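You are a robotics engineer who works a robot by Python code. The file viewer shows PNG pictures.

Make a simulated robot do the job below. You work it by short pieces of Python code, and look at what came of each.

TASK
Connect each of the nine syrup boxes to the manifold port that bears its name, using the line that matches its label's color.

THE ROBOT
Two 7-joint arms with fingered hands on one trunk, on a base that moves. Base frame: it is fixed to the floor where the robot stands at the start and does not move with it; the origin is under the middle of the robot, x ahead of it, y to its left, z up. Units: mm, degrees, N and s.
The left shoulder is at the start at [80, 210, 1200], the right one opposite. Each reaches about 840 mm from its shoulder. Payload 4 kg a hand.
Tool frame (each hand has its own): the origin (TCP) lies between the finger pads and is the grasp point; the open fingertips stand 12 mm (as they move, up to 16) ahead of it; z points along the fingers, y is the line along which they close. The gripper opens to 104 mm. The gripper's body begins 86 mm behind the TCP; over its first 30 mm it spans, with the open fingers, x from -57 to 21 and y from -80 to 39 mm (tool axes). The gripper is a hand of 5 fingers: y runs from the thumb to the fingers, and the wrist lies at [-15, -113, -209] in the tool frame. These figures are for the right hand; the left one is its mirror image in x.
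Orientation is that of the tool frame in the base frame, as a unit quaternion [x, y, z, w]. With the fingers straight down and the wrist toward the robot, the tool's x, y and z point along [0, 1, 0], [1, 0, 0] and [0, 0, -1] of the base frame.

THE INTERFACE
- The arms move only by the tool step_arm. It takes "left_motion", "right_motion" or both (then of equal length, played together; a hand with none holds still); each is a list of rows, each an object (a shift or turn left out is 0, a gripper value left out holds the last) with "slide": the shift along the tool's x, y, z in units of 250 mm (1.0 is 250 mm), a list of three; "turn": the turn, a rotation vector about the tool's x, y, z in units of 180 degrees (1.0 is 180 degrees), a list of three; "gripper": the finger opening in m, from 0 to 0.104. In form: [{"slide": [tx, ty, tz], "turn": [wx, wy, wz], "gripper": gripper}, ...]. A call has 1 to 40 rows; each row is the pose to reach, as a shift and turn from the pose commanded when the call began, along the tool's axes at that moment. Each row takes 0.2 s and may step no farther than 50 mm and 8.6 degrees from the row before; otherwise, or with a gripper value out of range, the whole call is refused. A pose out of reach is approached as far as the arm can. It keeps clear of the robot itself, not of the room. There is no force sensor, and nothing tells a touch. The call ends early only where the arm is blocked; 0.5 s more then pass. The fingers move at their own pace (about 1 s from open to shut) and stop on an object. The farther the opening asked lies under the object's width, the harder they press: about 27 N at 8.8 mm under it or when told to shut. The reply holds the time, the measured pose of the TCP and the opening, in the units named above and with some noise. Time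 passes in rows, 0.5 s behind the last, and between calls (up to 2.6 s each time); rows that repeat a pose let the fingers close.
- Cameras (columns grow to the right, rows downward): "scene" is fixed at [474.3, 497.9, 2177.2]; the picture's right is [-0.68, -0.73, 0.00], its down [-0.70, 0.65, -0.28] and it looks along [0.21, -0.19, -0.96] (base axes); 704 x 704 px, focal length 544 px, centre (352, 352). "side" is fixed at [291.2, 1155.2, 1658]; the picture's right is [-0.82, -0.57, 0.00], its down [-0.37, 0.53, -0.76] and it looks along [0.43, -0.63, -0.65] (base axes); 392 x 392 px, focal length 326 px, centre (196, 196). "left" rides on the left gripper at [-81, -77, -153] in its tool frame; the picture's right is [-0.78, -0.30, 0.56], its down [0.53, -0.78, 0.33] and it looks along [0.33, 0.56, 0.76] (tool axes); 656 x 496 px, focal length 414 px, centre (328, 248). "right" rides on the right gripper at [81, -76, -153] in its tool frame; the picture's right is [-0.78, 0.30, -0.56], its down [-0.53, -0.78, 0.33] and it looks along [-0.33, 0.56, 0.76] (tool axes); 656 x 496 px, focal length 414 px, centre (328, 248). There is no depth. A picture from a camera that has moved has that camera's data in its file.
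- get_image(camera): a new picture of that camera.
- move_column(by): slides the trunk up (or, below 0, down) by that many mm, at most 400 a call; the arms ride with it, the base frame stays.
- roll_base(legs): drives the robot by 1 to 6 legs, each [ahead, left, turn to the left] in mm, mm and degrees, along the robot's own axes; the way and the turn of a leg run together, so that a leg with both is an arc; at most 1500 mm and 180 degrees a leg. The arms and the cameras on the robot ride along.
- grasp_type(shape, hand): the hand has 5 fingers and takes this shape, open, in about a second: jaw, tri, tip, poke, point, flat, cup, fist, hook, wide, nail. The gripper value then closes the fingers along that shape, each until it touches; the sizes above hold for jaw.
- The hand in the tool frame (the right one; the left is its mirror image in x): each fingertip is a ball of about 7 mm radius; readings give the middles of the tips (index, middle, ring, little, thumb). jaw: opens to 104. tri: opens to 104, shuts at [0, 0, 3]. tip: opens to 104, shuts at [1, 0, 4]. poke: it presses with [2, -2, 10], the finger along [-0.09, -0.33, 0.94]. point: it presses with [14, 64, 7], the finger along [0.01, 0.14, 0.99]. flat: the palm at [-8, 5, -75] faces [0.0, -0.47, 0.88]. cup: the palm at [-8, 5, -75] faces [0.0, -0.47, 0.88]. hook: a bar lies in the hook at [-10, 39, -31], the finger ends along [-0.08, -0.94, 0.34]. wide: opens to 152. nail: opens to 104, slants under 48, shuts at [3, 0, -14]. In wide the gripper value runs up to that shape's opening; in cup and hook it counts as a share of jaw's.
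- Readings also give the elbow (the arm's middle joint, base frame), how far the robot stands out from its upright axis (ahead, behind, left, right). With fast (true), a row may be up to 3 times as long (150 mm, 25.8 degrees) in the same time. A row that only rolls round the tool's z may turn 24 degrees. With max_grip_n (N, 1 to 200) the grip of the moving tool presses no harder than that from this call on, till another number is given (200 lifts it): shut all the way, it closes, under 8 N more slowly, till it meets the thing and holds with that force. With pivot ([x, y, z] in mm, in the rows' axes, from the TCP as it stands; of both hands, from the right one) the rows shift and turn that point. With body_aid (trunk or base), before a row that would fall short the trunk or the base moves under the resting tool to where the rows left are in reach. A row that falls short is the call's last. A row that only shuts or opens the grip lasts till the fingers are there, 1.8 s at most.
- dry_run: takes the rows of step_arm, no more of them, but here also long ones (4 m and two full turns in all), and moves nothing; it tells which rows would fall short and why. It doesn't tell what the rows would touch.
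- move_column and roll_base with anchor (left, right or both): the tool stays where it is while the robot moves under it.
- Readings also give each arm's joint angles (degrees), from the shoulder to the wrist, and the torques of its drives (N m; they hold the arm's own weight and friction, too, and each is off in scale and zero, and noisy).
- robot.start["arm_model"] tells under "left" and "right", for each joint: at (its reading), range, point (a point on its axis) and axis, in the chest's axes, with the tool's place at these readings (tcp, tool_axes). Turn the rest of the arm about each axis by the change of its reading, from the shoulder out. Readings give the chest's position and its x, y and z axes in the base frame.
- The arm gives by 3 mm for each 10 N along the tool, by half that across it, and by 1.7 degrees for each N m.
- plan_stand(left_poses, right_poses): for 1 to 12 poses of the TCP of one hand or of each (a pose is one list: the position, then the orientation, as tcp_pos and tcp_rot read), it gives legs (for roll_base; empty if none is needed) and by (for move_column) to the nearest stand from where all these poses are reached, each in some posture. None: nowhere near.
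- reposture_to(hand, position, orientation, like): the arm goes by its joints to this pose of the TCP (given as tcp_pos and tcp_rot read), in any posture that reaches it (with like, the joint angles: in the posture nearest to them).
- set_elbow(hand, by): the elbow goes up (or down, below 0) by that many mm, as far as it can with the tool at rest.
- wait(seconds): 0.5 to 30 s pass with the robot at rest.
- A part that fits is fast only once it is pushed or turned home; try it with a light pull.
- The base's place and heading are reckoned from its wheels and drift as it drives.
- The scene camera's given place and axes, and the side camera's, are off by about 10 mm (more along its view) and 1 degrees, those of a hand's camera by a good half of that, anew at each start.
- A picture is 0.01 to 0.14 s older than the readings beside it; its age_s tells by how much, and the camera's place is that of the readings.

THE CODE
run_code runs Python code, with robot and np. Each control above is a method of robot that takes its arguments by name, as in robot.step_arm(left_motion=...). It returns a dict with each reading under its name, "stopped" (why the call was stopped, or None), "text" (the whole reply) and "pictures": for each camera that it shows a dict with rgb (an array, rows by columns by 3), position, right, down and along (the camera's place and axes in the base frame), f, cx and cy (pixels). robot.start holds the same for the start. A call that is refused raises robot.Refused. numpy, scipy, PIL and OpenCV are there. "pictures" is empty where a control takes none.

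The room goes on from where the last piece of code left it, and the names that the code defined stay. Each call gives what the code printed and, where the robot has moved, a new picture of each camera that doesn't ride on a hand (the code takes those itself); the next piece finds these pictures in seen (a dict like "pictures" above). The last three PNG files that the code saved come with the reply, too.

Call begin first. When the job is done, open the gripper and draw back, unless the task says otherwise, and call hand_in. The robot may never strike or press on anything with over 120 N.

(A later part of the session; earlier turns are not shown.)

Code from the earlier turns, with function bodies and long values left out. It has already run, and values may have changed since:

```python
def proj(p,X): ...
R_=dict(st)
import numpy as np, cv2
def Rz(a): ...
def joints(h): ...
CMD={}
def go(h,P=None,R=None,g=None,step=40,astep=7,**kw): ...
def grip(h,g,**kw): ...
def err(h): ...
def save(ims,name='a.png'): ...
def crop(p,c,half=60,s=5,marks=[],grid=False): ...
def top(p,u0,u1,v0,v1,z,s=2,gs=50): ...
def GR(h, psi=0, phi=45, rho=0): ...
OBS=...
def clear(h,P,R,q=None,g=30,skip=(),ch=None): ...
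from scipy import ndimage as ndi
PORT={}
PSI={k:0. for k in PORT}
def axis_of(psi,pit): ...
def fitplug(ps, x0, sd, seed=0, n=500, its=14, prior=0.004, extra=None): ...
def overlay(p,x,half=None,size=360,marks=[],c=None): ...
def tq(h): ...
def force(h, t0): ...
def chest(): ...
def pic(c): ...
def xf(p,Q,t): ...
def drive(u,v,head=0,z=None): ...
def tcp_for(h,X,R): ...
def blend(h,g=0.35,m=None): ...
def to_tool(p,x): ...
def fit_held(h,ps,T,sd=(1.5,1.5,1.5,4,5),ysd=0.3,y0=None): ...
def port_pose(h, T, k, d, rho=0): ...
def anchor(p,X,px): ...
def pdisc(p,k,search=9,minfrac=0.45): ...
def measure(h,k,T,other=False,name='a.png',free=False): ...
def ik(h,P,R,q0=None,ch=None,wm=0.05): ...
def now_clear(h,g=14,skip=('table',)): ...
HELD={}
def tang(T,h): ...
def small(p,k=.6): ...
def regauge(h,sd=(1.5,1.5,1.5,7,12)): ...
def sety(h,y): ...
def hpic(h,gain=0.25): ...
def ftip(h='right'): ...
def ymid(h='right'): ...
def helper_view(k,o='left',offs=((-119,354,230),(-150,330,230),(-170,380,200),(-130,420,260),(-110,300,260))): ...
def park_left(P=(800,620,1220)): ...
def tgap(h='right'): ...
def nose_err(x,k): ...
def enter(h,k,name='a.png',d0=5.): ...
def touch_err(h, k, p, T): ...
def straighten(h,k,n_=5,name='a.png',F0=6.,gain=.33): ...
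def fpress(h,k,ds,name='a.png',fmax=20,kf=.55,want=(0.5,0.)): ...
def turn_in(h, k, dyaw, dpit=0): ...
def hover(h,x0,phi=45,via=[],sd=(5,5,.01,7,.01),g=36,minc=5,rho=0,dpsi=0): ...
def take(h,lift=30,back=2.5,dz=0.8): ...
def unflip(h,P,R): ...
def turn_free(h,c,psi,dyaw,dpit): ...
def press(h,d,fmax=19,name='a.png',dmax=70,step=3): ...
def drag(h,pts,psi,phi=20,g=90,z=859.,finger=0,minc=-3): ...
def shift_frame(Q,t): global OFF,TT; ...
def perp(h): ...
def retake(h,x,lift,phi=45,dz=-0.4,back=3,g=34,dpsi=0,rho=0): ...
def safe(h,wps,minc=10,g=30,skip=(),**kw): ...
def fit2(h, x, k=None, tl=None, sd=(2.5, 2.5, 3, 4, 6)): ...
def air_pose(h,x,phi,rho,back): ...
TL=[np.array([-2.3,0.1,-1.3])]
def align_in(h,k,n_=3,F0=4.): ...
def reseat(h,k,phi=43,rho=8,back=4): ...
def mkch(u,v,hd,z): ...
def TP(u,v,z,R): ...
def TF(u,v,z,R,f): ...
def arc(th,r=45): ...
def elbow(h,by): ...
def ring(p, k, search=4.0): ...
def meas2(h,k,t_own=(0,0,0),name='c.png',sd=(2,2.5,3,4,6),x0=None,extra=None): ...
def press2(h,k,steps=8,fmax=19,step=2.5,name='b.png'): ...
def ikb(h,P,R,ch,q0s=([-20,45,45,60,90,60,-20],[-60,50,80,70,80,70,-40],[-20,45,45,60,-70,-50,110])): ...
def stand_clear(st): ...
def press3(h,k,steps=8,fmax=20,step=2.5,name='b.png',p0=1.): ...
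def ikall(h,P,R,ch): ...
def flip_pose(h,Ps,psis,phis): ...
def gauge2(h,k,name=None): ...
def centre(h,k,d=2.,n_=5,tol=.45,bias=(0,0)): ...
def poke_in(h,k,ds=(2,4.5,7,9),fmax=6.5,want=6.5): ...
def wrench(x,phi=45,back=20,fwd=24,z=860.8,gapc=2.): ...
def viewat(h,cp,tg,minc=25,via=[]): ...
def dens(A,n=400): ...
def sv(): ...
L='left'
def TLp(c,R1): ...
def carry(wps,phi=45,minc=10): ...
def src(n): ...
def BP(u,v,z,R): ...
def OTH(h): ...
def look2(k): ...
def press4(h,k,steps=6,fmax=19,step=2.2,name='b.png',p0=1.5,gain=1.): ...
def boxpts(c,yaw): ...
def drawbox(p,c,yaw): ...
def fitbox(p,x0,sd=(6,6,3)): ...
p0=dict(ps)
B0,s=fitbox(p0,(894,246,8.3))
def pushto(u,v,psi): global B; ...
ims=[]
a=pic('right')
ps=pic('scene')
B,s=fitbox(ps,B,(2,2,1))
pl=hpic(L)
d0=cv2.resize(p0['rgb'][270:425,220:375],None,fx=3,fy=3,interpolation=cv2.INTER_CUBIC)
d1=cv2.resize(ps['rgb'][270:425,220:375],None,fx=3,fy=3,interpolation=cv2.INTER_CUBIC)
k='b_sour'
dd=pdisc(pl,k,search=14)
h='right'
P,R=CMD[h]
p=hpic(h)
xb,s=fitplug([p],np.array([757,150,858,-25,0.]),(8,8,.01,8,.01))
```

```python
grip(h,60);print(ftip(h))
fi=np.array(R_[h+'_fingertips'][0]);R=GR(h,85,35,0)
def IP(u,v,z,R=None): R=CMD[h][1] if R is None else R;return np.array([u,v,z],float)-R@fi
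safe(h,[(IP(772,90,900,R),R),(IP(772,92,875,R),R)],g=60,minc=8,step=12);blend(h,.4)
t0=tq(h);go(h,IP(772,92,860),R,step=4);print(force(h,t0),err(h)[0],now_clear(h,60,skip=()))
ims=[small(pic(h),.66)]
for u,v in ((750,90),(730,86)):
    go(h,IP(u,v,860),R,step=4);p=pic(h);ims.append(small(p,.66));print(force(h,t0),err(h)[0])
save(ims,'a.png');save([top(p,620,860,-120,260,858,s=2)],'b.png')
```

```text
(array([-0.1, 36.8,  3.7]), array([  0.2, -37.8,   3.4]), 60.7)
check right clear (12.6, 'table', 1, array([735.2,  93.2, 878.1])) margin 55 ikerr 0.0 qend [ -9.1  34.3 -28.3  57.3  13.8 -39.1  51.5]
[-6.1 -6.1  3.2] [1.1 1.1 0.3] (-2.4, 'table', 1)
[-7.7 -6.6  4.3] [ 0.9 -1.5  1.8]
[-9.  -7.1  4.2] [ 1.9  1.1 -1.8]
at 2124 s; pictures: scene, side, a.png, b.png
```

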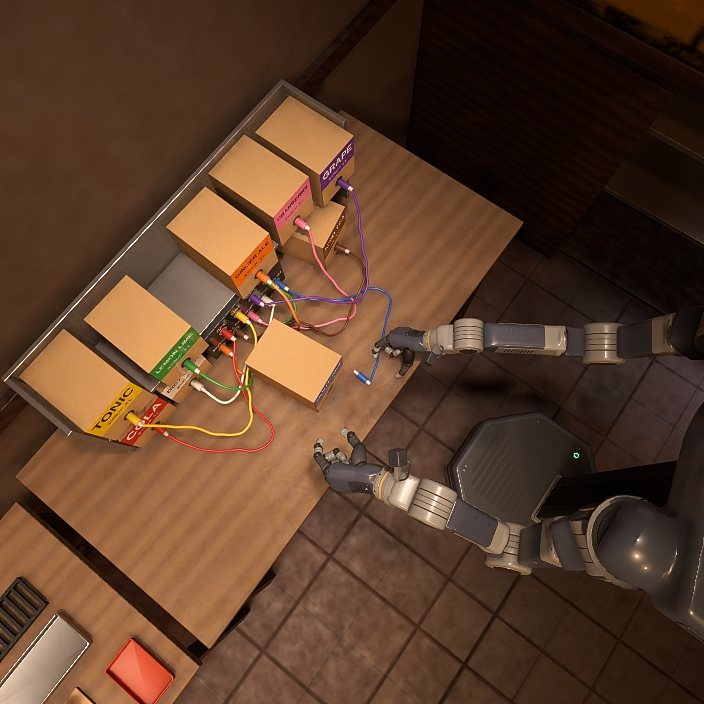

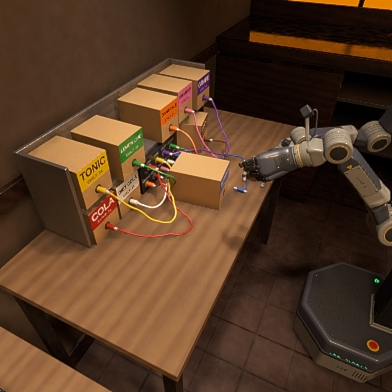

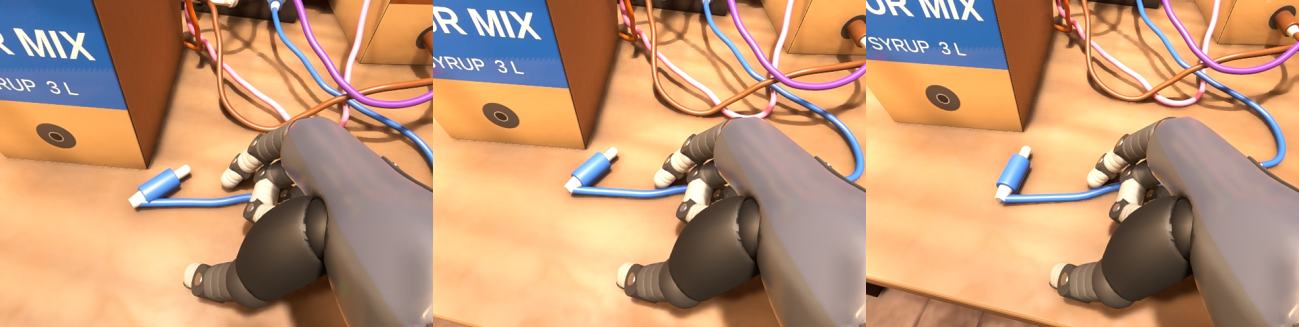

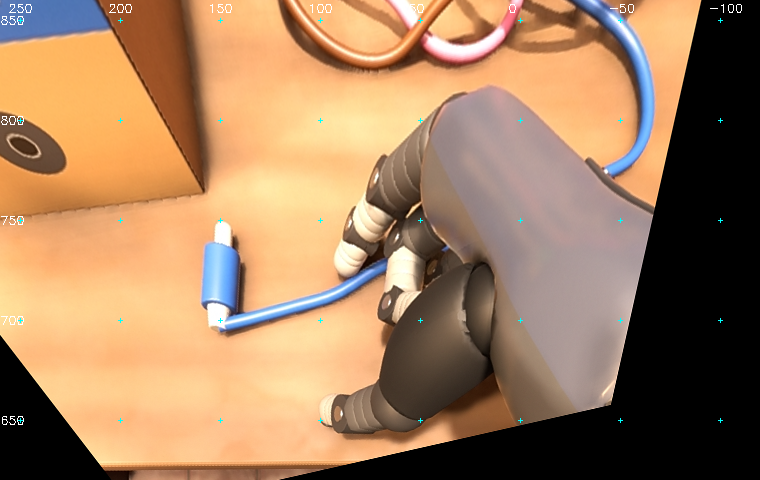

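```python
R=CMD[h][1];go(h,CMD[h][0]+[3,0,25],R,step=6);safe(h,[(CMD[h][0]+[-10,-10,70],R)],minc=10,g=60);blend(h,.5);grip(h,36)
p=hpic(h);xb,s=fitplug([p],np.array([723,150,858,-3,0.]),(8,8,.01,8,.01));print(xb,s)
ps=pic('scene')
for kk in ():pass
for st in [(130,420,0,1260),(130,460,0,1260),(150,460,0,1230),(100,460,0,1260)]:
    ch=mkch(*st);q=[-10,20,0,90,-50,-70,120];print(st,stand_clear(st))
    for c,psi in [((723,150,858),-3),((715,222,883),6),((752,226,883),6)]:
        R=GR(h,psi,45);P=tcp_for(h,c,R);q,e,m=ik(h,P,R,q0=q,ch=ch);print('   ',c,round(e,1),round(m),np.round(q),clear(h,P,R,q,30,ch=ch,skip=('table',)))
save([overlay(p,xb,size=300),p],'a.png')
```

```text
check right clear (57.6, 'table', 1, array([691.2,  82.2, 923.1])) margin 57 ikerr 0.0 qend [ -7.4  27.6 -25.2  82.1   9.8 -57.9  52. ]
[720.6 149.6 858.   -3.8   0. ] 0.5453017547516754
(130, 420, 0, 1260) {'left': ((197.7, 'trays', 10), array([ 664.,  750., 1091.]), array([256., 704., 973.])), 'right': ((64.2, 'table', 1), array([691., 500., 930.]), array([333., 218., 987.]))}
    (723, 150, 858) 0.0 43 [ -9.  17.  -1.  75. -51. -67. 129.] (42.7, 'sour', 2)
    (715, 222, 883) 0.0 45 [-13.  15.  -6.  82. -48. -70. 125.] (40.1, 'sour', 0)
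    (752, 226, 883) 0.0 46 [-12.  22.  -7.  74. -47. -69. 126.] (2.9, 'sour', 0)
(130, 460, 0, 1260) {'left': ((179.3, 'bottles', 10), array([ 664.,  790., 1091.]), array([256., 744., 973.])), 'right': ((64.2, 'table', 1), array([691., 540., 930.]), array([333., 258., 987.]))}
    (723, 150, 858) 0.0 48 [ -4.  16.   1.  76. -49. -62. 124.] (42.7, 'sour', 2)
    (715, 222, 883) 0.0 50 [ -8.  13.  -4.  85. -46. -65. 120.] (40.1, 'sour', 0)
    (752, 226, 883) 0.0 51 [ -7.  20.  -6.  76. -45. -64. 121.] (2.9, 'sour', 0)
(150, 460, 0, 1230) {'left': ((158.2, 'bottles', 12), array([ 684.,  790., 1061.]), array([276., 744., 943.])), 'right': ((34.2, 'table', 1), array([711., 540., 900.]), array([353., 258., 957.]))}
    (723, 150, 858) 0.0 49 [ -5.  13.   1.  85. -47. -66. 119.] (42.7, 'sour', 2)
    (715, 222, 883) 0.0 45 [ -8.  11.  -4.  93. -44. -70. 115.] (40.1, 'sour', 0)
    (752, 226, 883) 0.0 46 [ -7.  18.  -6.  85. -44. -69. 116.] (2.9, 'sour', 0)
(100, 460, 0, 1260) {'left': ((185.7, 'bottles', 4), array([ 634.,  790., 1091.]), array([226., 744., 973.])), 'right': ((64.2, 'table', 1), array([661., 540., 930.]), array([303., 258., 987.]))}
    (723, 150, 858) 0.0 47 [ -4.  22.   1.  69. -49. -60. 125.] (42.7, 'sour', 2)
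    (715, 222, 883) 0.0 51 [ -7.  18.  -4.  78. -45. -64. 120.] (40.1, 'sour', 0)
    (752, 226, 883) 0.0 50 [ -7.  26.  -6.  69. -45. -62. 122.] (2.9, 'sour', 0)
at 2127 s; pictures: scene, side, a.png
```

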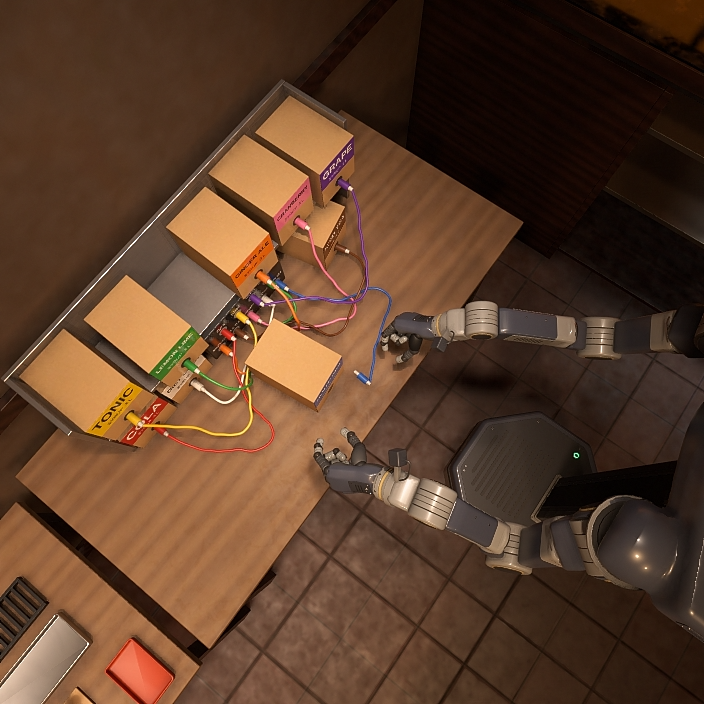

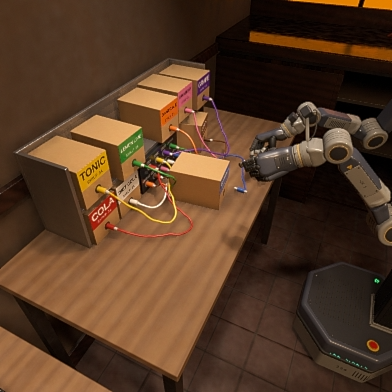

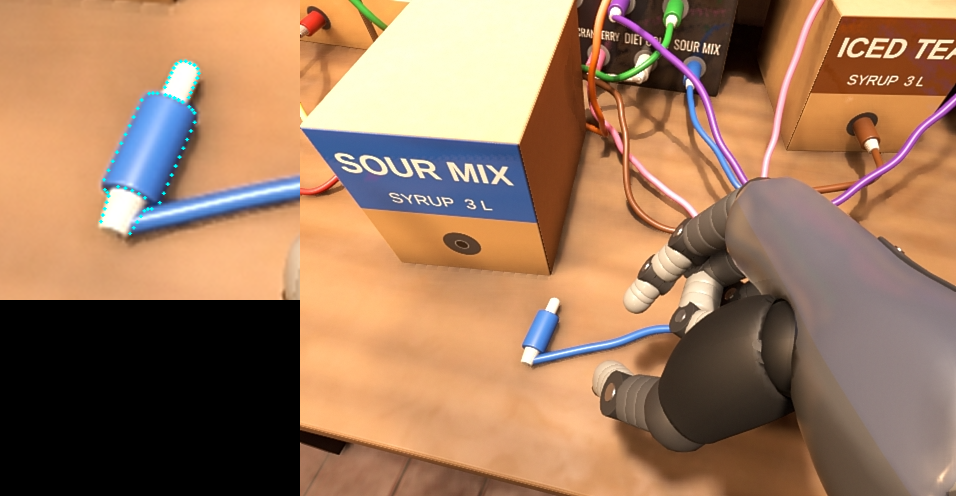

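```python
def onz(p,px,z):
    d=p['along']+p['right']*(px[0]-p['cx'])/p['f']+p['down']*(px[1]-p['cy'])/p['f'];return p['position']+d*(z-p['position'][2])/d[2]
A=[onz(p,(2,129),982),onz(p,(221,142),982),onz(p,(100,262),850),onz(p,(251,274),850),onz(p,(161,243),883)]
print(np.round(A,1));print([round(np.degrees(np.arctan2(A[i+1][0]-A[i][0],A[i][1]-A[i+1][1])),1) for i in(0,2)])
safe(h,[(np.array([640,20,1060.]),GR(h,40,45))],minc=25)
print(stand_clear((130,440,0,1260)))
drive(130,440,0,1260)
safe(h,[(np.array([650,260,1030.]),GR(h,10,45)),(np.array([670,160,960.]),GR(h,-3,45))],minc=20,g=36);blend(h,.5);print(joints(h))
p=hpic(h);x0,s=fitplug([p],xb,(12,12,.01,5,.01));print(x0,s);dd=pdisc(p,k,search=20);print(dd and onz(p,dd['px'],883))
save([overlay(p,x0,size=300),p],'a.png')
```

```text
[[758.2 284.8 982. ]
 [776.4 160.5 982. ]
 [756.8 285.3 850. ]
 [773.6 160.9 850. ]
 [765.6 224.5 883. ]]
[np.float64(8.4), np.float64(7.7)]
check right clear (116.3, 'sour', 0, array([676.4,  64.5, 983.9])) margin 25 ikerr 0.0 qend [-21.4  23.9 -26.1 104.1 -33.5 -89.8 104.5]
{'left': ((191.5, 'trays', 10), array([ 664.,  770., 1090.]), array([256., 724., 973.])), 'right': ((163.6, 'table', 1), array([ 638.,  459., 1030.]), array([303., 261., 977.]))}
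chest [ 126.2  442.6 1261.7] 1.8
check right clear (91.0, 'sour', 2, array([670., 160., 960.])) margin 22 ikerr 0.0 qend [  2.7  11.9 -10.8 100.7 -44.3 -80.8 113.6]
[ -1.2  12.   -6.1 100.9 -44.8 -80.3 112.5]
[721.2 152.7 858.   -3.9  -0. ] 0.3580449724219031
None
at 2136 s; pictures: scene, side, a.png
```

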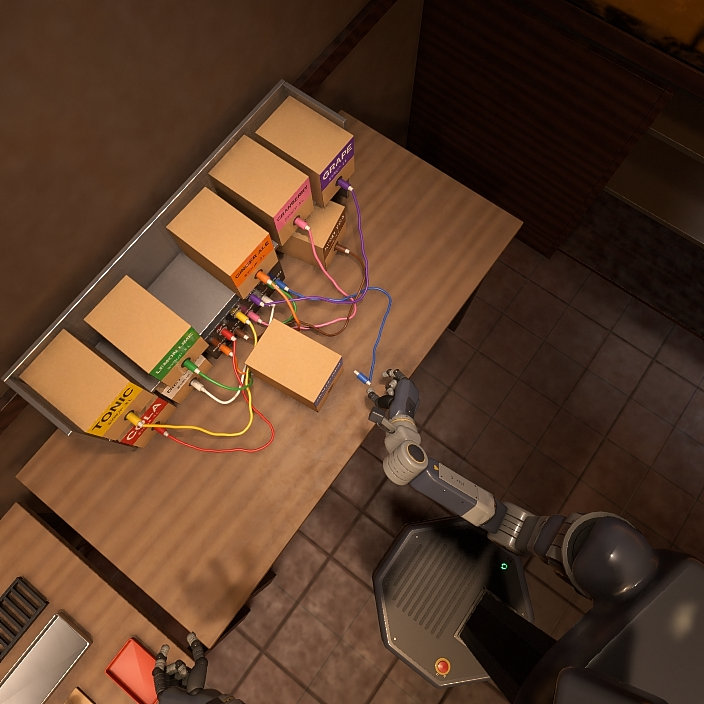

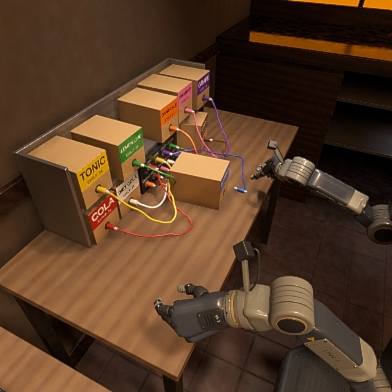

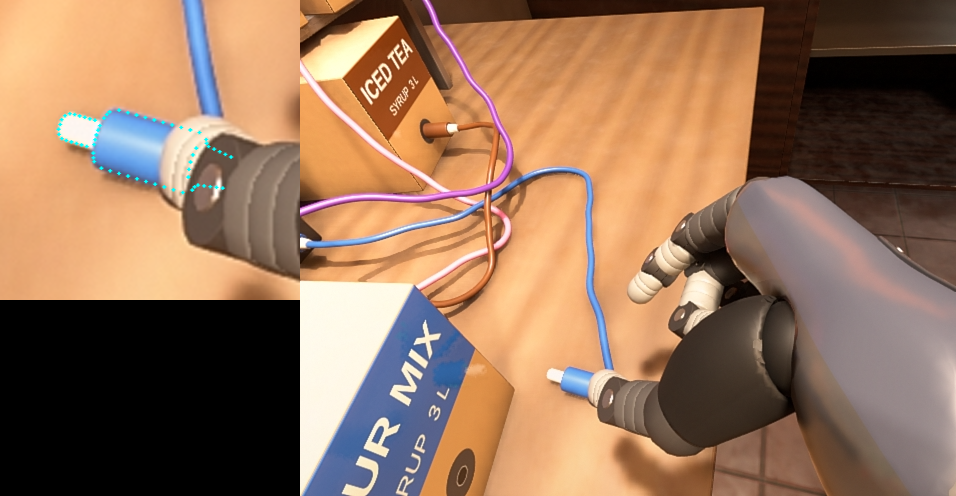

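```python
print(onz(p,(162,474),883))
OBS['sour']=((861,239,916),(95,62,66),8.)
ok=hover(h,(721,152,858,-3.8),45,sd=(4,4,.01,4,.01),g=34);print(ok)
if ok:
    s=take(h,22,back=2.5,dz=.5);H=HELD[h];print(s,tgap(h),perp(h),ftip(h))
```

```text
[764.9 225.  883. ]
check right clear (35.2, 'table', 1, array([696.2, 153.6, 901.4])) margin 39 ikerr 0.0 qend [  1.5  12.8  -8.4  87.7 -46.5 -71.9 122. ]
check right clear (13.2, 'table', 1, array([711.5, 152.4, 879.4])) margin 47 ikerr 0.0 qend [  0.6  14.7  -6.8  81.2 -47.6 -68.2 125. ]
hover [720.3 151.8 858.   -3.7  -0. ] 0.45 [720.3 151.9 858.   -2.7   0. ] 0.49 clear (50.8, 'sour', 2)
True
down [1.2 0.5 2.6] [-4.5  0.7 -2.3]
shut gap 26.5 (array([ 1.2, 22.1,  3.8]), array([ 0.5, -4.4,  2.3]), 14.9)
y raw 1.0 tips 8.7 gap 24.2 (array([ 0.6, 20.8,  5. ]), array([-3.8, -3.4,  1.3]), 13.4)
held T [1.8 6.4 7.8] (46.5, -6.7) score 0.05
Traceback (most recent call last):
  File "code415", line 5, in <module>
    s=take(h,22,back=2.5,dz=.5);H=HELD[h];print(s,tgap(h),perp(h),ftip(h))
RuntimeError: doubtful grip
at 2143 s; pictures: scene, side, a.png
```

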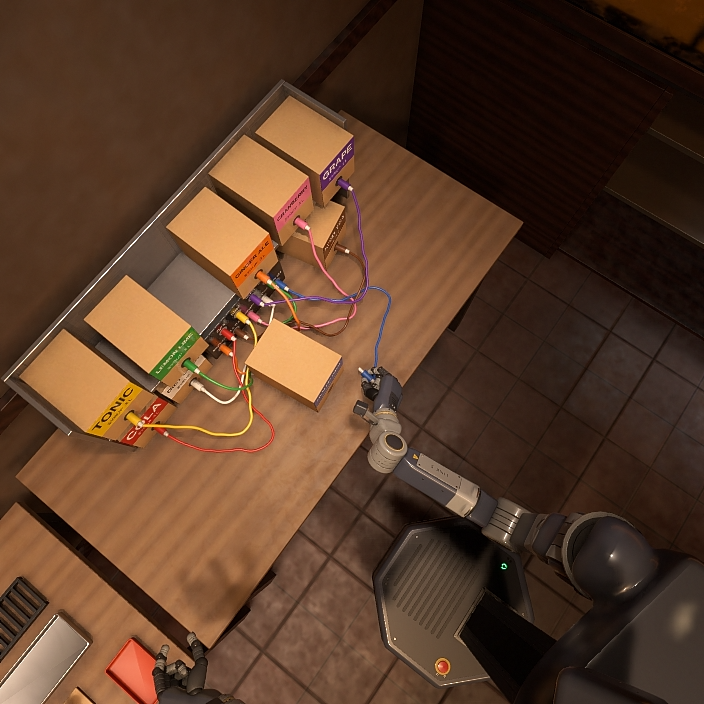

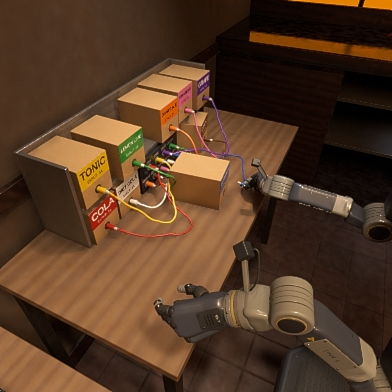

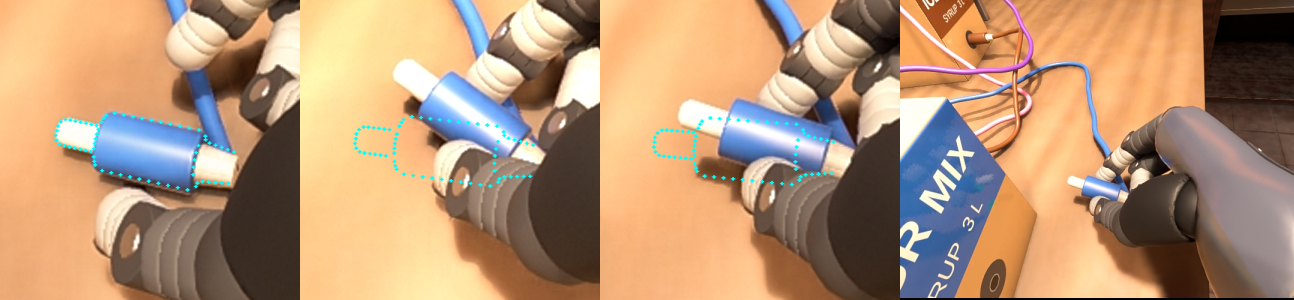

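```python
P,R=CMD[h];R2=GR(h,5,45)
go(h,P+[-3,10,-10],R2,step=5);t0=tq(h);go(h,P+[-3,10,-19.5],R2,step=3);print(force(h,t0),err(h)[0])
grip(h,38);go(h,CMD[h][0]+[-15,0,40],step=10);blend(h,.5)
p=hpic(h);best=None
for ps_ in(-20,0,15):
    x,s=fitplug([p],np.array([714,152,858,ps_,0.]),(8,8,.01,8,.01))
    if best is None or s>best[1]:best=(x,s)
print(best,ftip(h));save([overlay(p,best[0],size=300),p],'a.png')
```

```text
[ 5.1  0.1 -4. ] [0.9 0.6 1.4]
(array([715.8, 153.9, 858. ,   0.6,  -0. ]), 0.5070922573923434) (array([-0.2, 26. ,  3.5]), array([  0.3, -27.5,   2.9]), 37.9)
at 2148 s; pictures: scene, side, a.png
```

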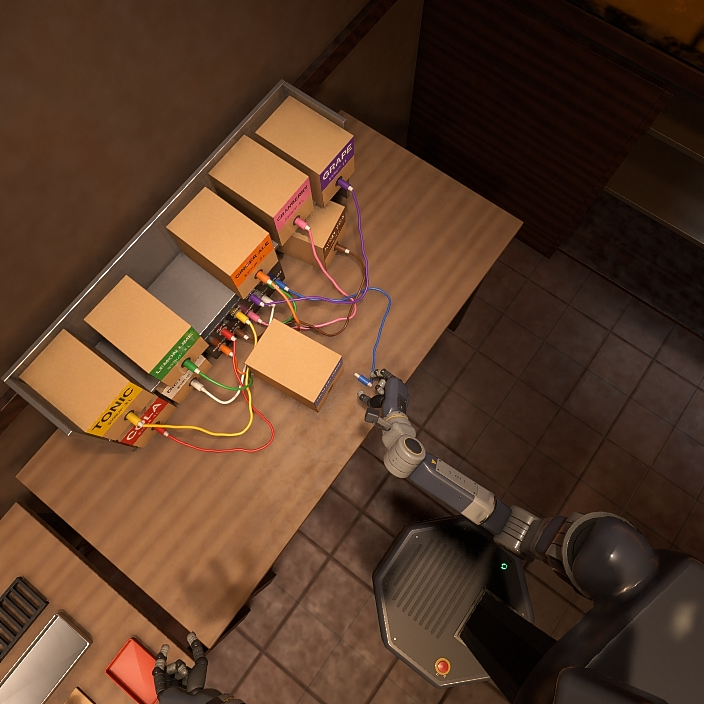

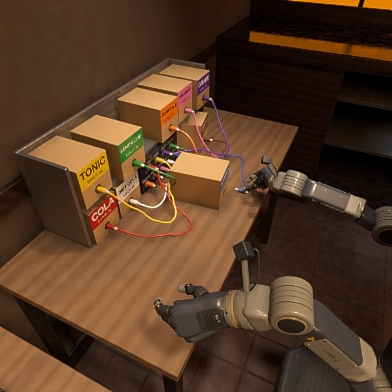

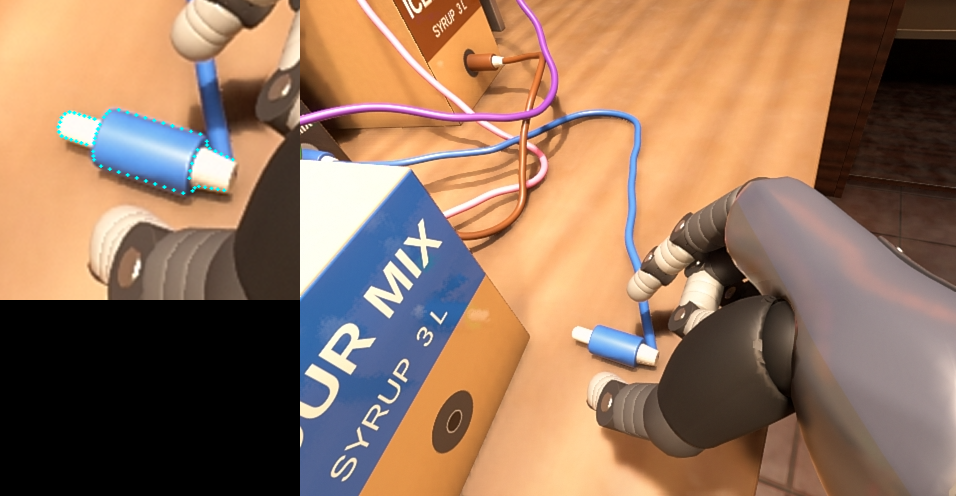

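```python
ok=hover(h,tuple(best[0][:4]),45,sd=(3,3,.01,4,.01),g=27);print(ok,ftip(h))
if ok:
    s=take(h,22,back=2.5,dz=1.8);H=HELD[h];print(s,tgap(h),perp(h),ftip(h))
```

```text
check right clear (35.2, 'table', 1, array([691. , 153.7, 901.4])) margin 48 ikerr 0.0 qend [  1.8  10.   -6.3  90.8 -44.3 -67.3 116.9]
check right clear (13.2, 'table', 1, array([707. , 154.1, 879.4])) margin 50 ikerr 0.0 qend [  1.5  12.3  -6.4  83.9 -45.9 -64.7 121.1]
hover [715.8 154.2 858.   -0.    0. ] 0.43 [715.9 153.8 858.    1.    0. ] 0.47 clear (56.3, 'sour', 2)
True (array([ 0.3, 20.1,  3.9]), array([ -0.5, -22. ,   2.5]), 26.3)
down [-0.  -0.   2.3] [-0.5  1.  -3.2]
shut gap 24.6 (array([ 1.2, 11.7,  4.6]), array([  0.8, -12.9,   3.3]), 6.4)
y raw 1.5 tips -0.4 gap 24.2 (array([ 1.2, 11.7,  4.6]), array([ -1.3, -12.5,   2.6]), 5.9)
held T [ 2.7 -0.1  4.3] (30.8, -2.9) score 0.44
0.44189365474067777 24.2 -0.8422435959663421 (array([ 1.2, 11.7,  4.6]), array([ -1.3, -12.5,   2.6]), 5.9)
at 2155 s; pictures: scene, side, a.png
```

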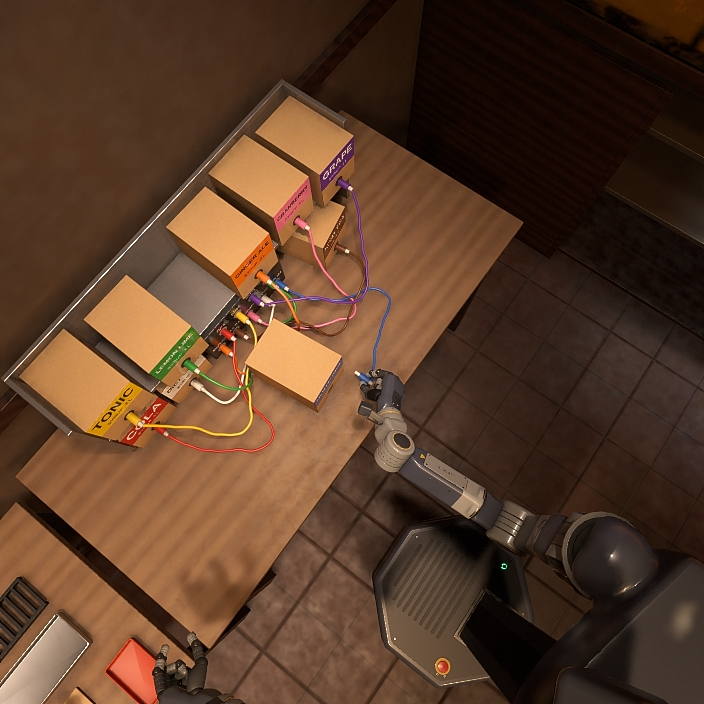

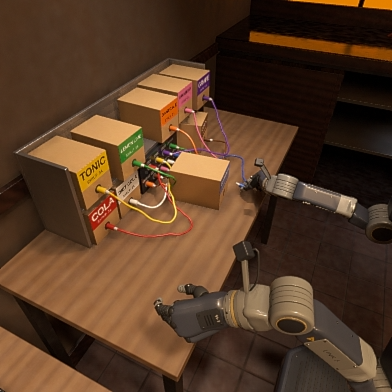

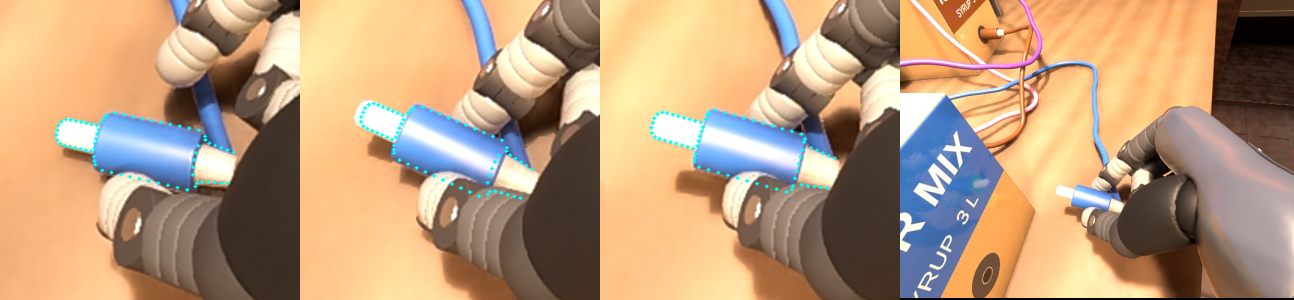

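```python
T=H['T'];R=GR(h,3,48);c=np.array([712,156,858.8]);P=c-R@T[0]
go(h,P+[0,0,10],R,step=5);blend(h,.3);t0=tq(h);go(h,P+[0,0,3],R,step=3);print(force(h,t0),err(h)[0]);go(h,P+[0,0,0],R,step=2);print(force(h,t0),err(h)[0],ftip(h))
H['T']=(T[0],np.array([np.cos(np.radians(45)),0,np.sin(np.radians(45))]));o1,p=regauge(h)
go(h,P+[0,0,24],R,step=6);sety(h,ymid(h)-.3);o2,p=regauge(h);print(tgap(h),perp(h),ftip(h))
save([o1,o2,small(p)],'a.png')
```

```text
[-2.4  0.5  1.2] [ 0.4  0.4 -0. ]
[-1.5 -0.1 -1.3] [-0.4 -0.2  0.8] (array([ 1.2, 11.7,  4.6]), array([  0.3, -12.7,   3.2]), 7.0)
gauge T [ 4.1 -0.   4. ] (29.1, 1.2) score 0.45 w 7.0 x [712.4 156.2 860.4   1.7  18.8]
gauge T [ 3.9 -1.9  1.8] (31.1, -2.9) score 0.47 w 5.5 x [711.1 157.6 884.7   6.1  16.8]
24.0 -4.4297927298778275 (array([ 1.8, 10.2,  5.3]), array([ -2.1, -13.8,   3.7]), 5.5)
at 2160 s; pictures: scene, side, a.png
```

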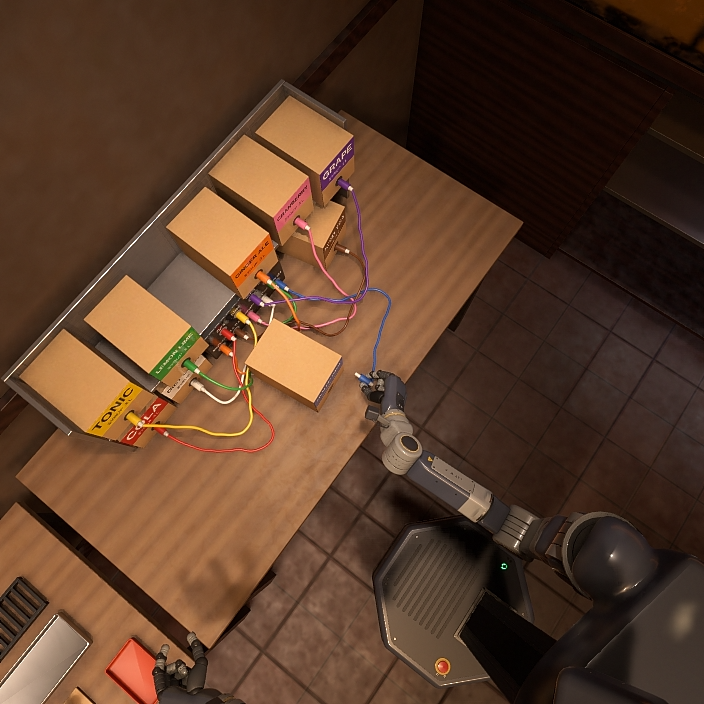

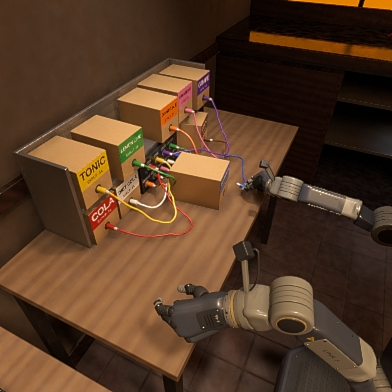

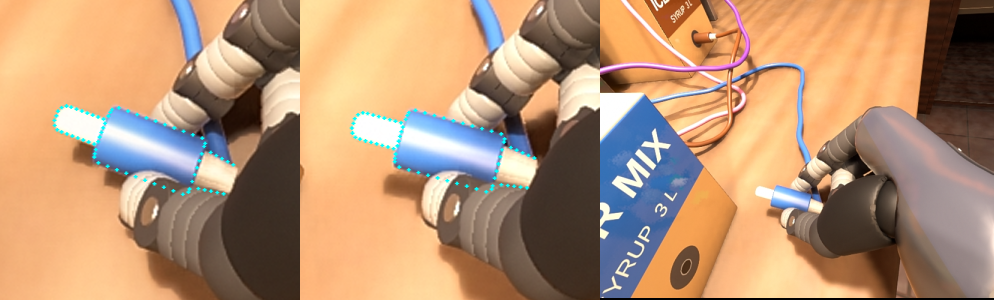

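```python
PORT[k]=np.array([765.5,225.,883.]);PSI[k]=8.
print(helper_view(k,o='left'))
pr=hpic(h);pl=pic(L)
x,s,T=fit_held(h,[pr],H['T']);x2,s2=fitplug([pr,pl],x,(3,3,3,5,10));print(x,x2,s2,to_tool(pr,x2),tang(to_tool(pr,x2),h))
dr=pdisc(pr,k,search=12);dl=pdisc(pl,k,search=12);print(dr and (dr['px'],proj(pr,PORT[k])),dl and (dl['px'],proj(pl,PORT[k])))
save([overlay(pr,x2,size=400),overlay(pl,x2,size=400),crop(pl,proj(pl,x2[:3]),30,6)],'a.png');save([pr,pl],'b.png')
```

```text
check left clear (122.2, 'table', 6, array([ 590.4,  395.6, 1015.6])) margin 21 ikerr 0.0 qend [ 23.3  11.1 -43.7 106.3  42.3 -65.7 115. ]
True
[711.6 157.5 885.1  12.2  15.6] [711.  158.5 887.4  16.1  22.5] 0.3217302510525513 (array([ 6.3, -2.9, -0.3]), array([ 0.9, -0.2,  0.4])) (25.0, -11.8)
(array([140.7, 444.9]), array([141.7, 445.2])) (array([424.2, 191.4]), array([420.2, 188.1]))
at 2164 s; pictures: scene, side, a.png, b.png
```

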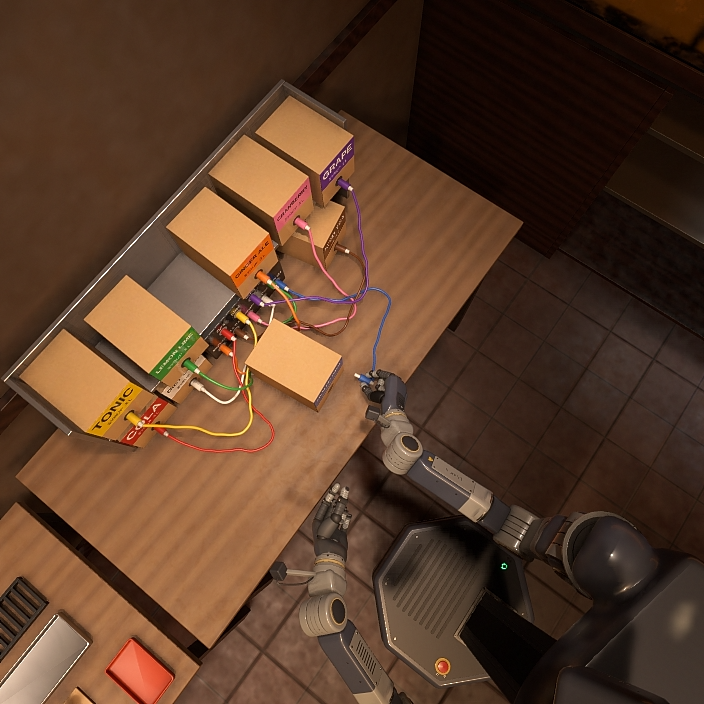

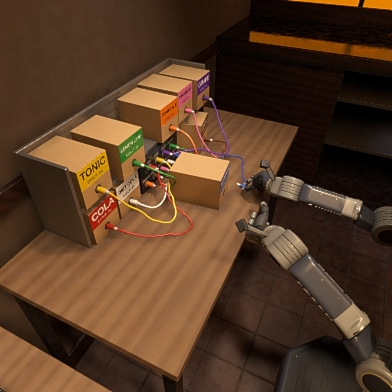

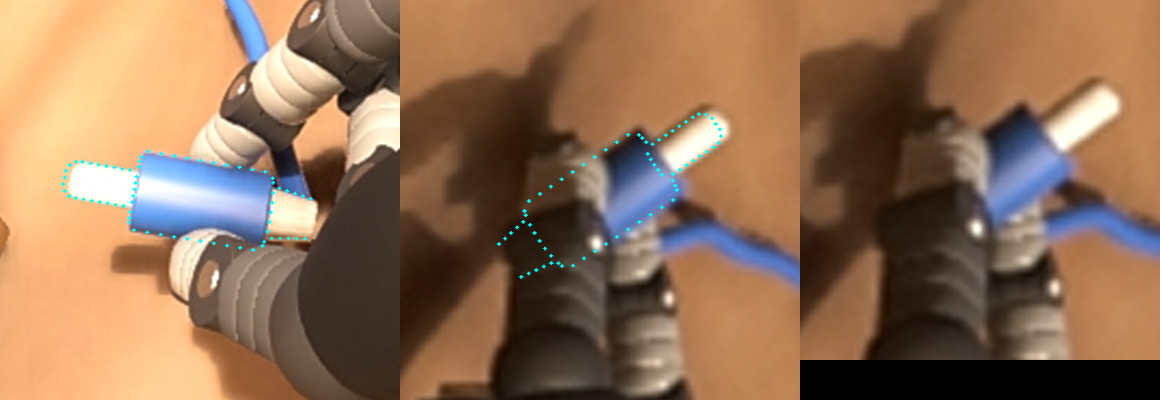

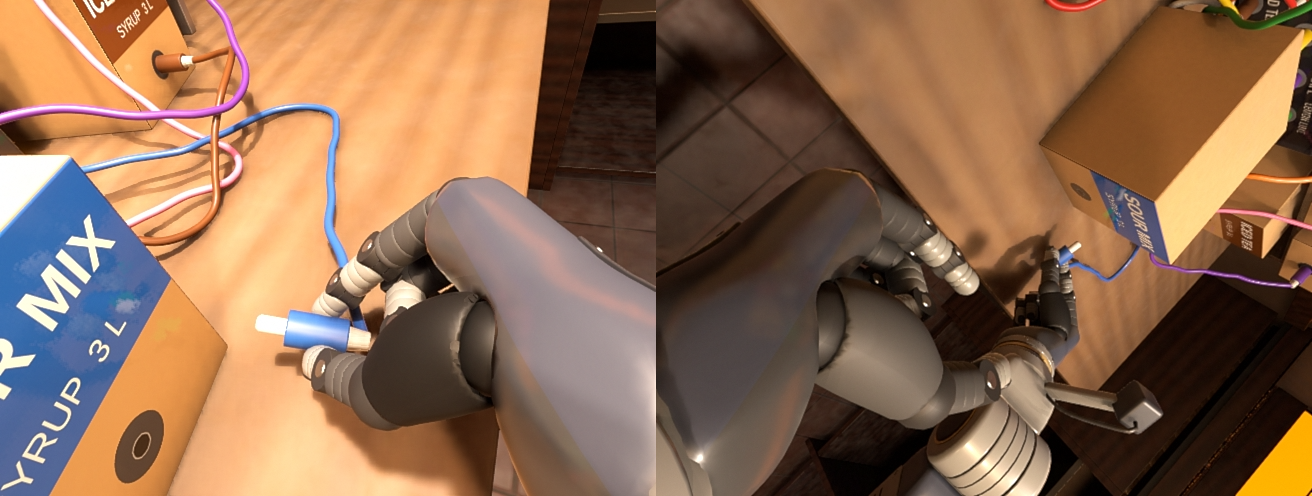

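```python
P,R=CMD[h];R2=GR(h,4,42);P=np.array([708,158,860.5])
go(h,P+[0,0,8],R2,step=5);t0=tq(h);go(h,P,R2,step=3);print(force(h,t0),err(h)[0],ftip(h))
grip(h,22);grip(h,34);go(h,CMD[h][0]+[-15,0,40],step=10);blend(h,.5)
p=hpic(h);best=None
for ps_ in(-20,0,15):
    x,s=fitplug([p],np.array([712,156,858,ps_,0.]),(8,8,.01,8,.01))
    if best is None or s>best[1]:best=(x,s)
pl=pic(L);dl=pdisc(pl,k,search=12);dr=pdisc(p,k,search=12)
print(best,ftip(h),dr and anchor(p,PORT[k],dr['px'])[1],dl and anchor(pl,PORT[k],dl['px'])[1]);save([overlay(p,best[0],size=300),overlay(pl,best[0],size=300),small(p)],'a.png')
```

```text
[-2.5 -0.3  0.7] [ 0.1 -0.1  0.9] (array([ 3. , 12.1,  5.1]), array([  3. , -12.4,   3.2]), 6.3)
(array([714.4, 155.9, 858. ,  14. ,   0. ]), 0.5260583179307655) (array([ 0.1, 24. ,  4.7]), array([  0.1, -25.3,   3.1]), 33.5) [-0.2  0.4 -0.1] [-0.3  3.  -4.7]
at 2170 s; pictures: scene, side, a.png
```

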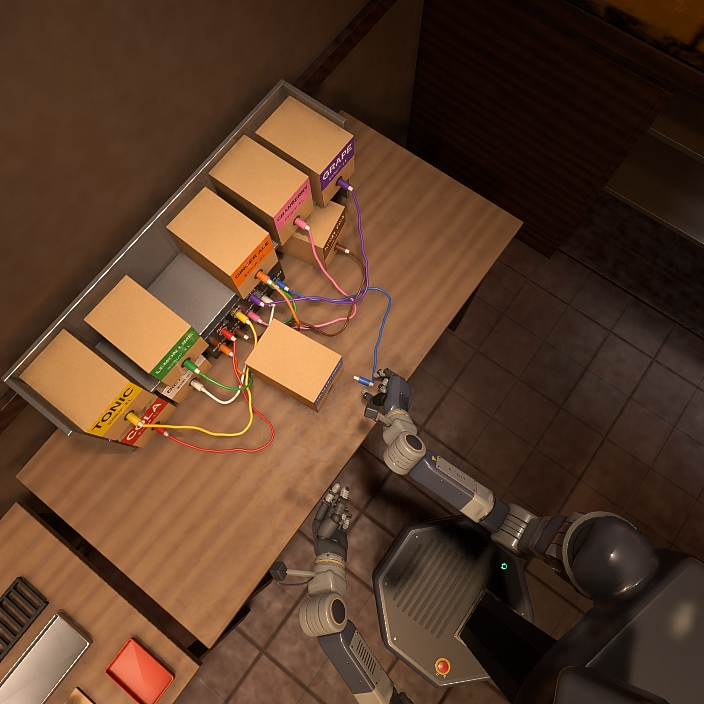

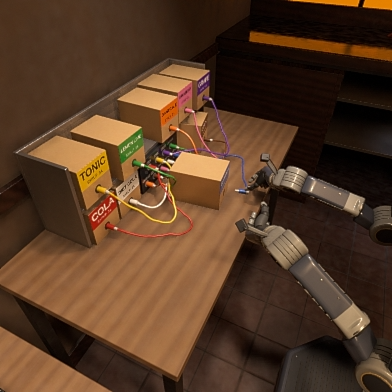

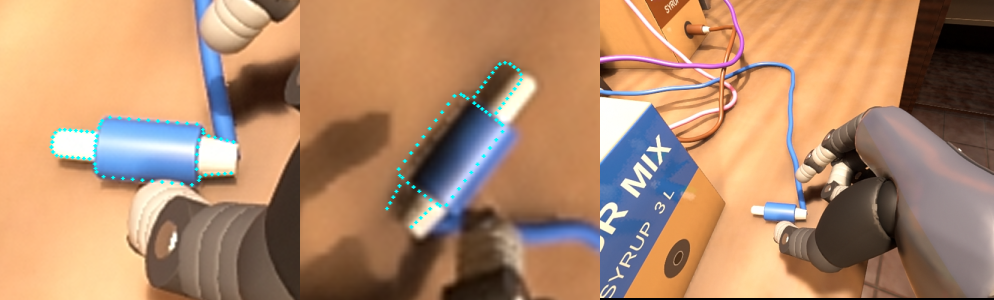

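```python
ql=xf(pl,np.eye(3),np.array([.9,1.3,-1.5]))
xs,s=fitplug([p,ql],best[0]+[0,1,3,0,0],(2,2,3,2,.01));print(xs,s)
def tri(ps,pxs):
    A=np.zeros((3,3));b=np.zeros(3)
    for q,px in zip(ps,pxs):
        d=q['along']+q['right']*(px[0]-q['cx'])/q['f']+q['down']*(px[1]-q['cy'])/q['f'];d/=np.linalg.norm(d);M=np.eye(3)-np.outer(d,d);A+=M;b+=M@q['position']
    return np.linalg.solve(A,b)
print(tri([p,ql],[dr['px'],dl['px']]),PORT[k])
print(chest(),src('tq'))
save([overlay(p,xs,size=300),overlay(ql,xs,size=300)],'a.png')
```

```text
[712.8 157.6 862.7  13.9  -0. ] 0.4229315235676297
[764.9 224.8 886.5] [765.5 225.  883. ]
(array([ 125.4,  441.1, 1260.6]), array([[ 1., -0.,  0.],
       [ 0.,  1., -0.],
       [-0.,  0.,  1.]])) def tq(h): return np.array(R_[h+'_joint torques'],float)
at 2170 s; pictures: a.png
```

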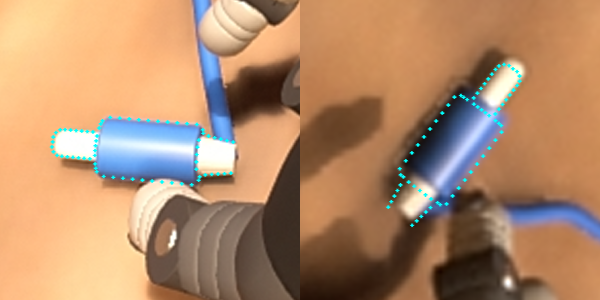

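```python
PORT[k]=np.array([765,224.8,886.2])
ok=hover(h,(713.2,157.2,861.3,14),45,sd=(3,3,.01,4,.01),g=28);print(ok,ftip(h))
if ok:
    s=take(h,22,back=3.5,dz=.5);H=HELD[h];print(s,tgap(h),perp(h),ftip(h))
    pr=hpic(h);pl=xf(pic(L),np.eye(3),np.array([.9,1.3,-1.5]))
    x,s,T=fit_held(h,[pr],H['T']);x2,s2=fitplug([pr,pl],x,(2,2,2,4,6));print(x,x2,s2,to_tool(pr,x2),tang(to_tool(pr,x2),h))
    save([overlay(pr,x2,size=400),overlay(pl,x2,size=400)],'b.png')
```

```text
check right clear (38.5, 'table', 1, array([689.1, 151.2, 904.7])) margin 51 ikerr 0.0 qend [  6.7   5.6  -3.1  96.4 -31.  -54.9  97. ]
check right clear (16.5, 'table', 1, array([703.3, 155.1, 882.7])) margin 57 ikerr 0.0 qend [  6.1   7.4  -3.7  90.2 -33.9 -52.1 101.6]
hover [711.9 157.3 861.3  13.6   0. ] 0.41 [712.  157.  861.3  14.8   0. ] 0.46 clear (57.9, 'sour', 0)
True (array([-0.7, 21.1,  4.6]), array([  0.7, -22.4,   2.8]), 25.9)
down [-1.1 -1.4  0.3] [-3.5  1.1  1.1]
shut gap 23.4 (array([ 2.5, 10.1,  3.6]), array([  0.4, -13.3,   3.2]), 10.1)
shut gap 22.6 (array([ 1.1, 10.5,  3.8]), array([  0. , -12.1,   2.7]), 11.3)
shut gap 27.4 (array([ 0.5, 13.2,  5.7]), array([  0.8, -14.2,   4.7]), 4.5)
y raw -1.6 tips -0.5 gap 25.0 (array([ 1.8, 12. ,  3.5]), array([  0.2, -13. ,   2.9]), 8.7)
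held T [ 3.3 -1.1  3.6] (45.0, -4.1) score 0.46
0.4577470724825079 25.0 -1.3435711501190442 (array([ 1.8, 12. ,  3.5]), array([  0.2, -13. ,   2.9]), 8.7)
[710.4 158.2 881.6  18.7  -0.2] [710.2 158.4 882.1  18.9   0.6] 0.31436102433672464 (array([ 3.4, -1.3,  3.3]), array([ 0.7, -0.1,  0.7])) (44.2, -4.3)
at 2183 s; pictures: scene, side, a.png, b.png
```

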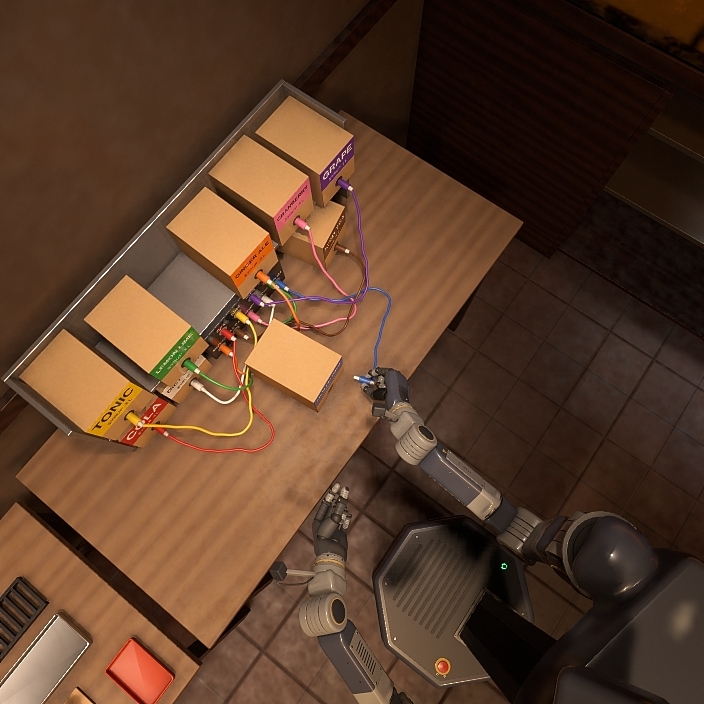

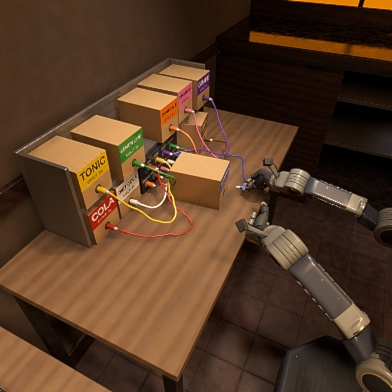

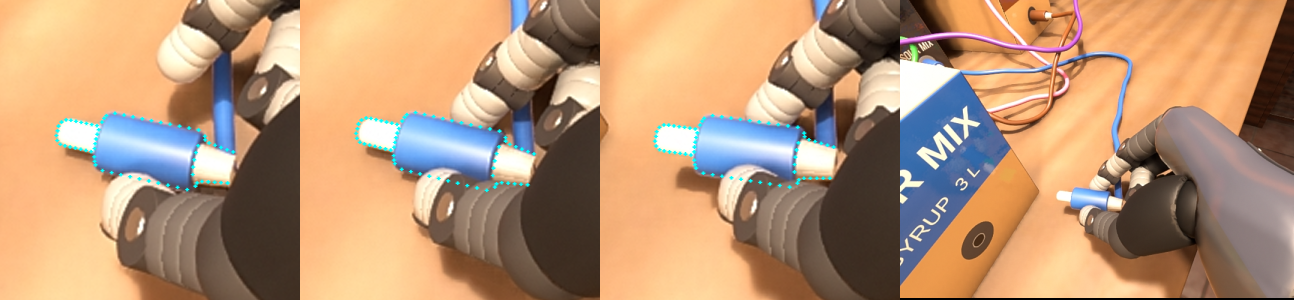

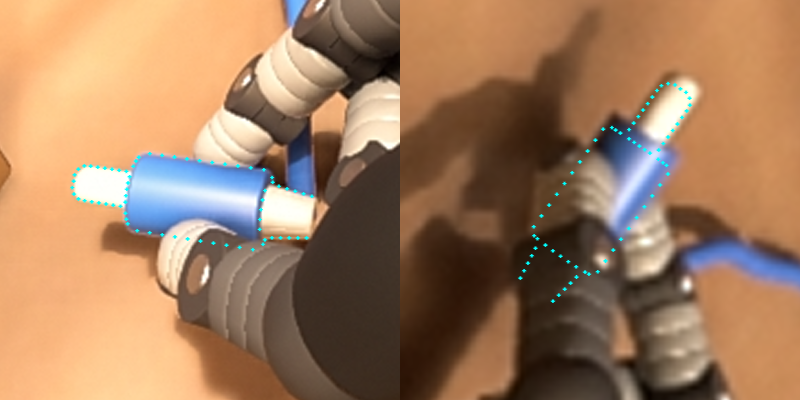

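```python
T=H['T'];P,R=port_pose(h,T,k,26);print(P)
safe(h,[(P+[-4,-30,2],R),(P,R)],g=14,step=8,astep=3,minc=8);blend(h,.3)
sety(h,ymid(h)-.3);o,pr=regauge(h);print(tgap(h),perp(h))
def faceyaw(p,zs):
    g=p['rgb'].astype(np.float32);bl=cv2.GaussianBlur(g[...,2]-g[...,0],(0,0),.7);out=[]
    for z in zs:
        pts=[]
        for t in np.linspace(-52,52,40):
            c=PORT[k]+Rz(PSI[k])@np.array([0,t,z-PORT[k][2]]);ss=np.linspace(-7,7,57);X=c+np.outer(ss,[0,0,1.]);U=proj(p,X)
            if U.min()<2 or U[:,0].max()>653 or U[:,1].max()>493: continue
            f=ndi.map_coordinates(bl,[U[:,1],U[:,0]],order=1);df=np.gradient(f)*(-1 if z>950 else 1);i=int(df.argmax())
            if 1<i<55 and df[i]>3: pts.append(onz(p,U[i],z))
        pts=np.array(pts)
        if len(pts)>8:
            a=np.polyfit(pts[:,1],pts[:,0],1);r=pts[:,0]-np.polyval(a,pts[:,1]);ok=np.abs(r)<2*r.std()+.1;a=np.polyfit(pts[ok,1],pts[ok,0],1);out.append((z,len(pts),round(-np.degrees(np.arctan(a[0])),2),round(r.std(),2),round(np.polyval(a,PORT[k][1]),1)))
    return out
pl=pic(L);print(faceyaw(pr,(983,920)),faceyaw(xf(pl,np.eye(3),np.array([.9,1.3,-1.5])),(983,920)))
TL[0]=np.array([.9,1.3,-1.5]);m=measure(h,k,H['T'],True,'c.png');H['T']=m['T'];save([pr,pl],'a.png')
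```

```text
[706.3 215.8 886.4]
check right clear (20.2, 'table', 1, array([706.3, 215.8, 886.4])) margin 45 ikerr 0.0 qend [ -4.   12.6 -10.1  85.3 -46.7 -69.7 123.8]
gauge T [ 4.6 -0.9  4. ] (42.5, 0.5) score 0.45 w 9.3 x [712.8 217.1 887.2   3.4   2.7]
25.6 -1.266720771496306
[(983, 34, np.float64(7.16), np.float64(0.1), np.float64(765.3)), (920, 40, np.float64(7.33), np.float64(0.06), np.float64(761.4))] [(983, 40, np.float64(7.71), np.float64(0.42), np.float64(768.8)), (920, 40, np.float64(7.14), np.float64(0.69), np.float64(765.5))]
own: shift [1.6 0.1 1. ] tip-port [-22.7  -2.7   3.1] yaw -4.4 pitch 2.7 score 0.44 T [ 4.5 -0.7  4.3] frac 1.00
two: shift [-0.3  1.5 -2.4] tip-port [-22.3  -3.3   2. ] yaw -4.4 pitch 2.7 score 0.31 T [ 4.  -0.2  5.5]
at 2185 s; pictures: scene, side, c.png, a.png
```

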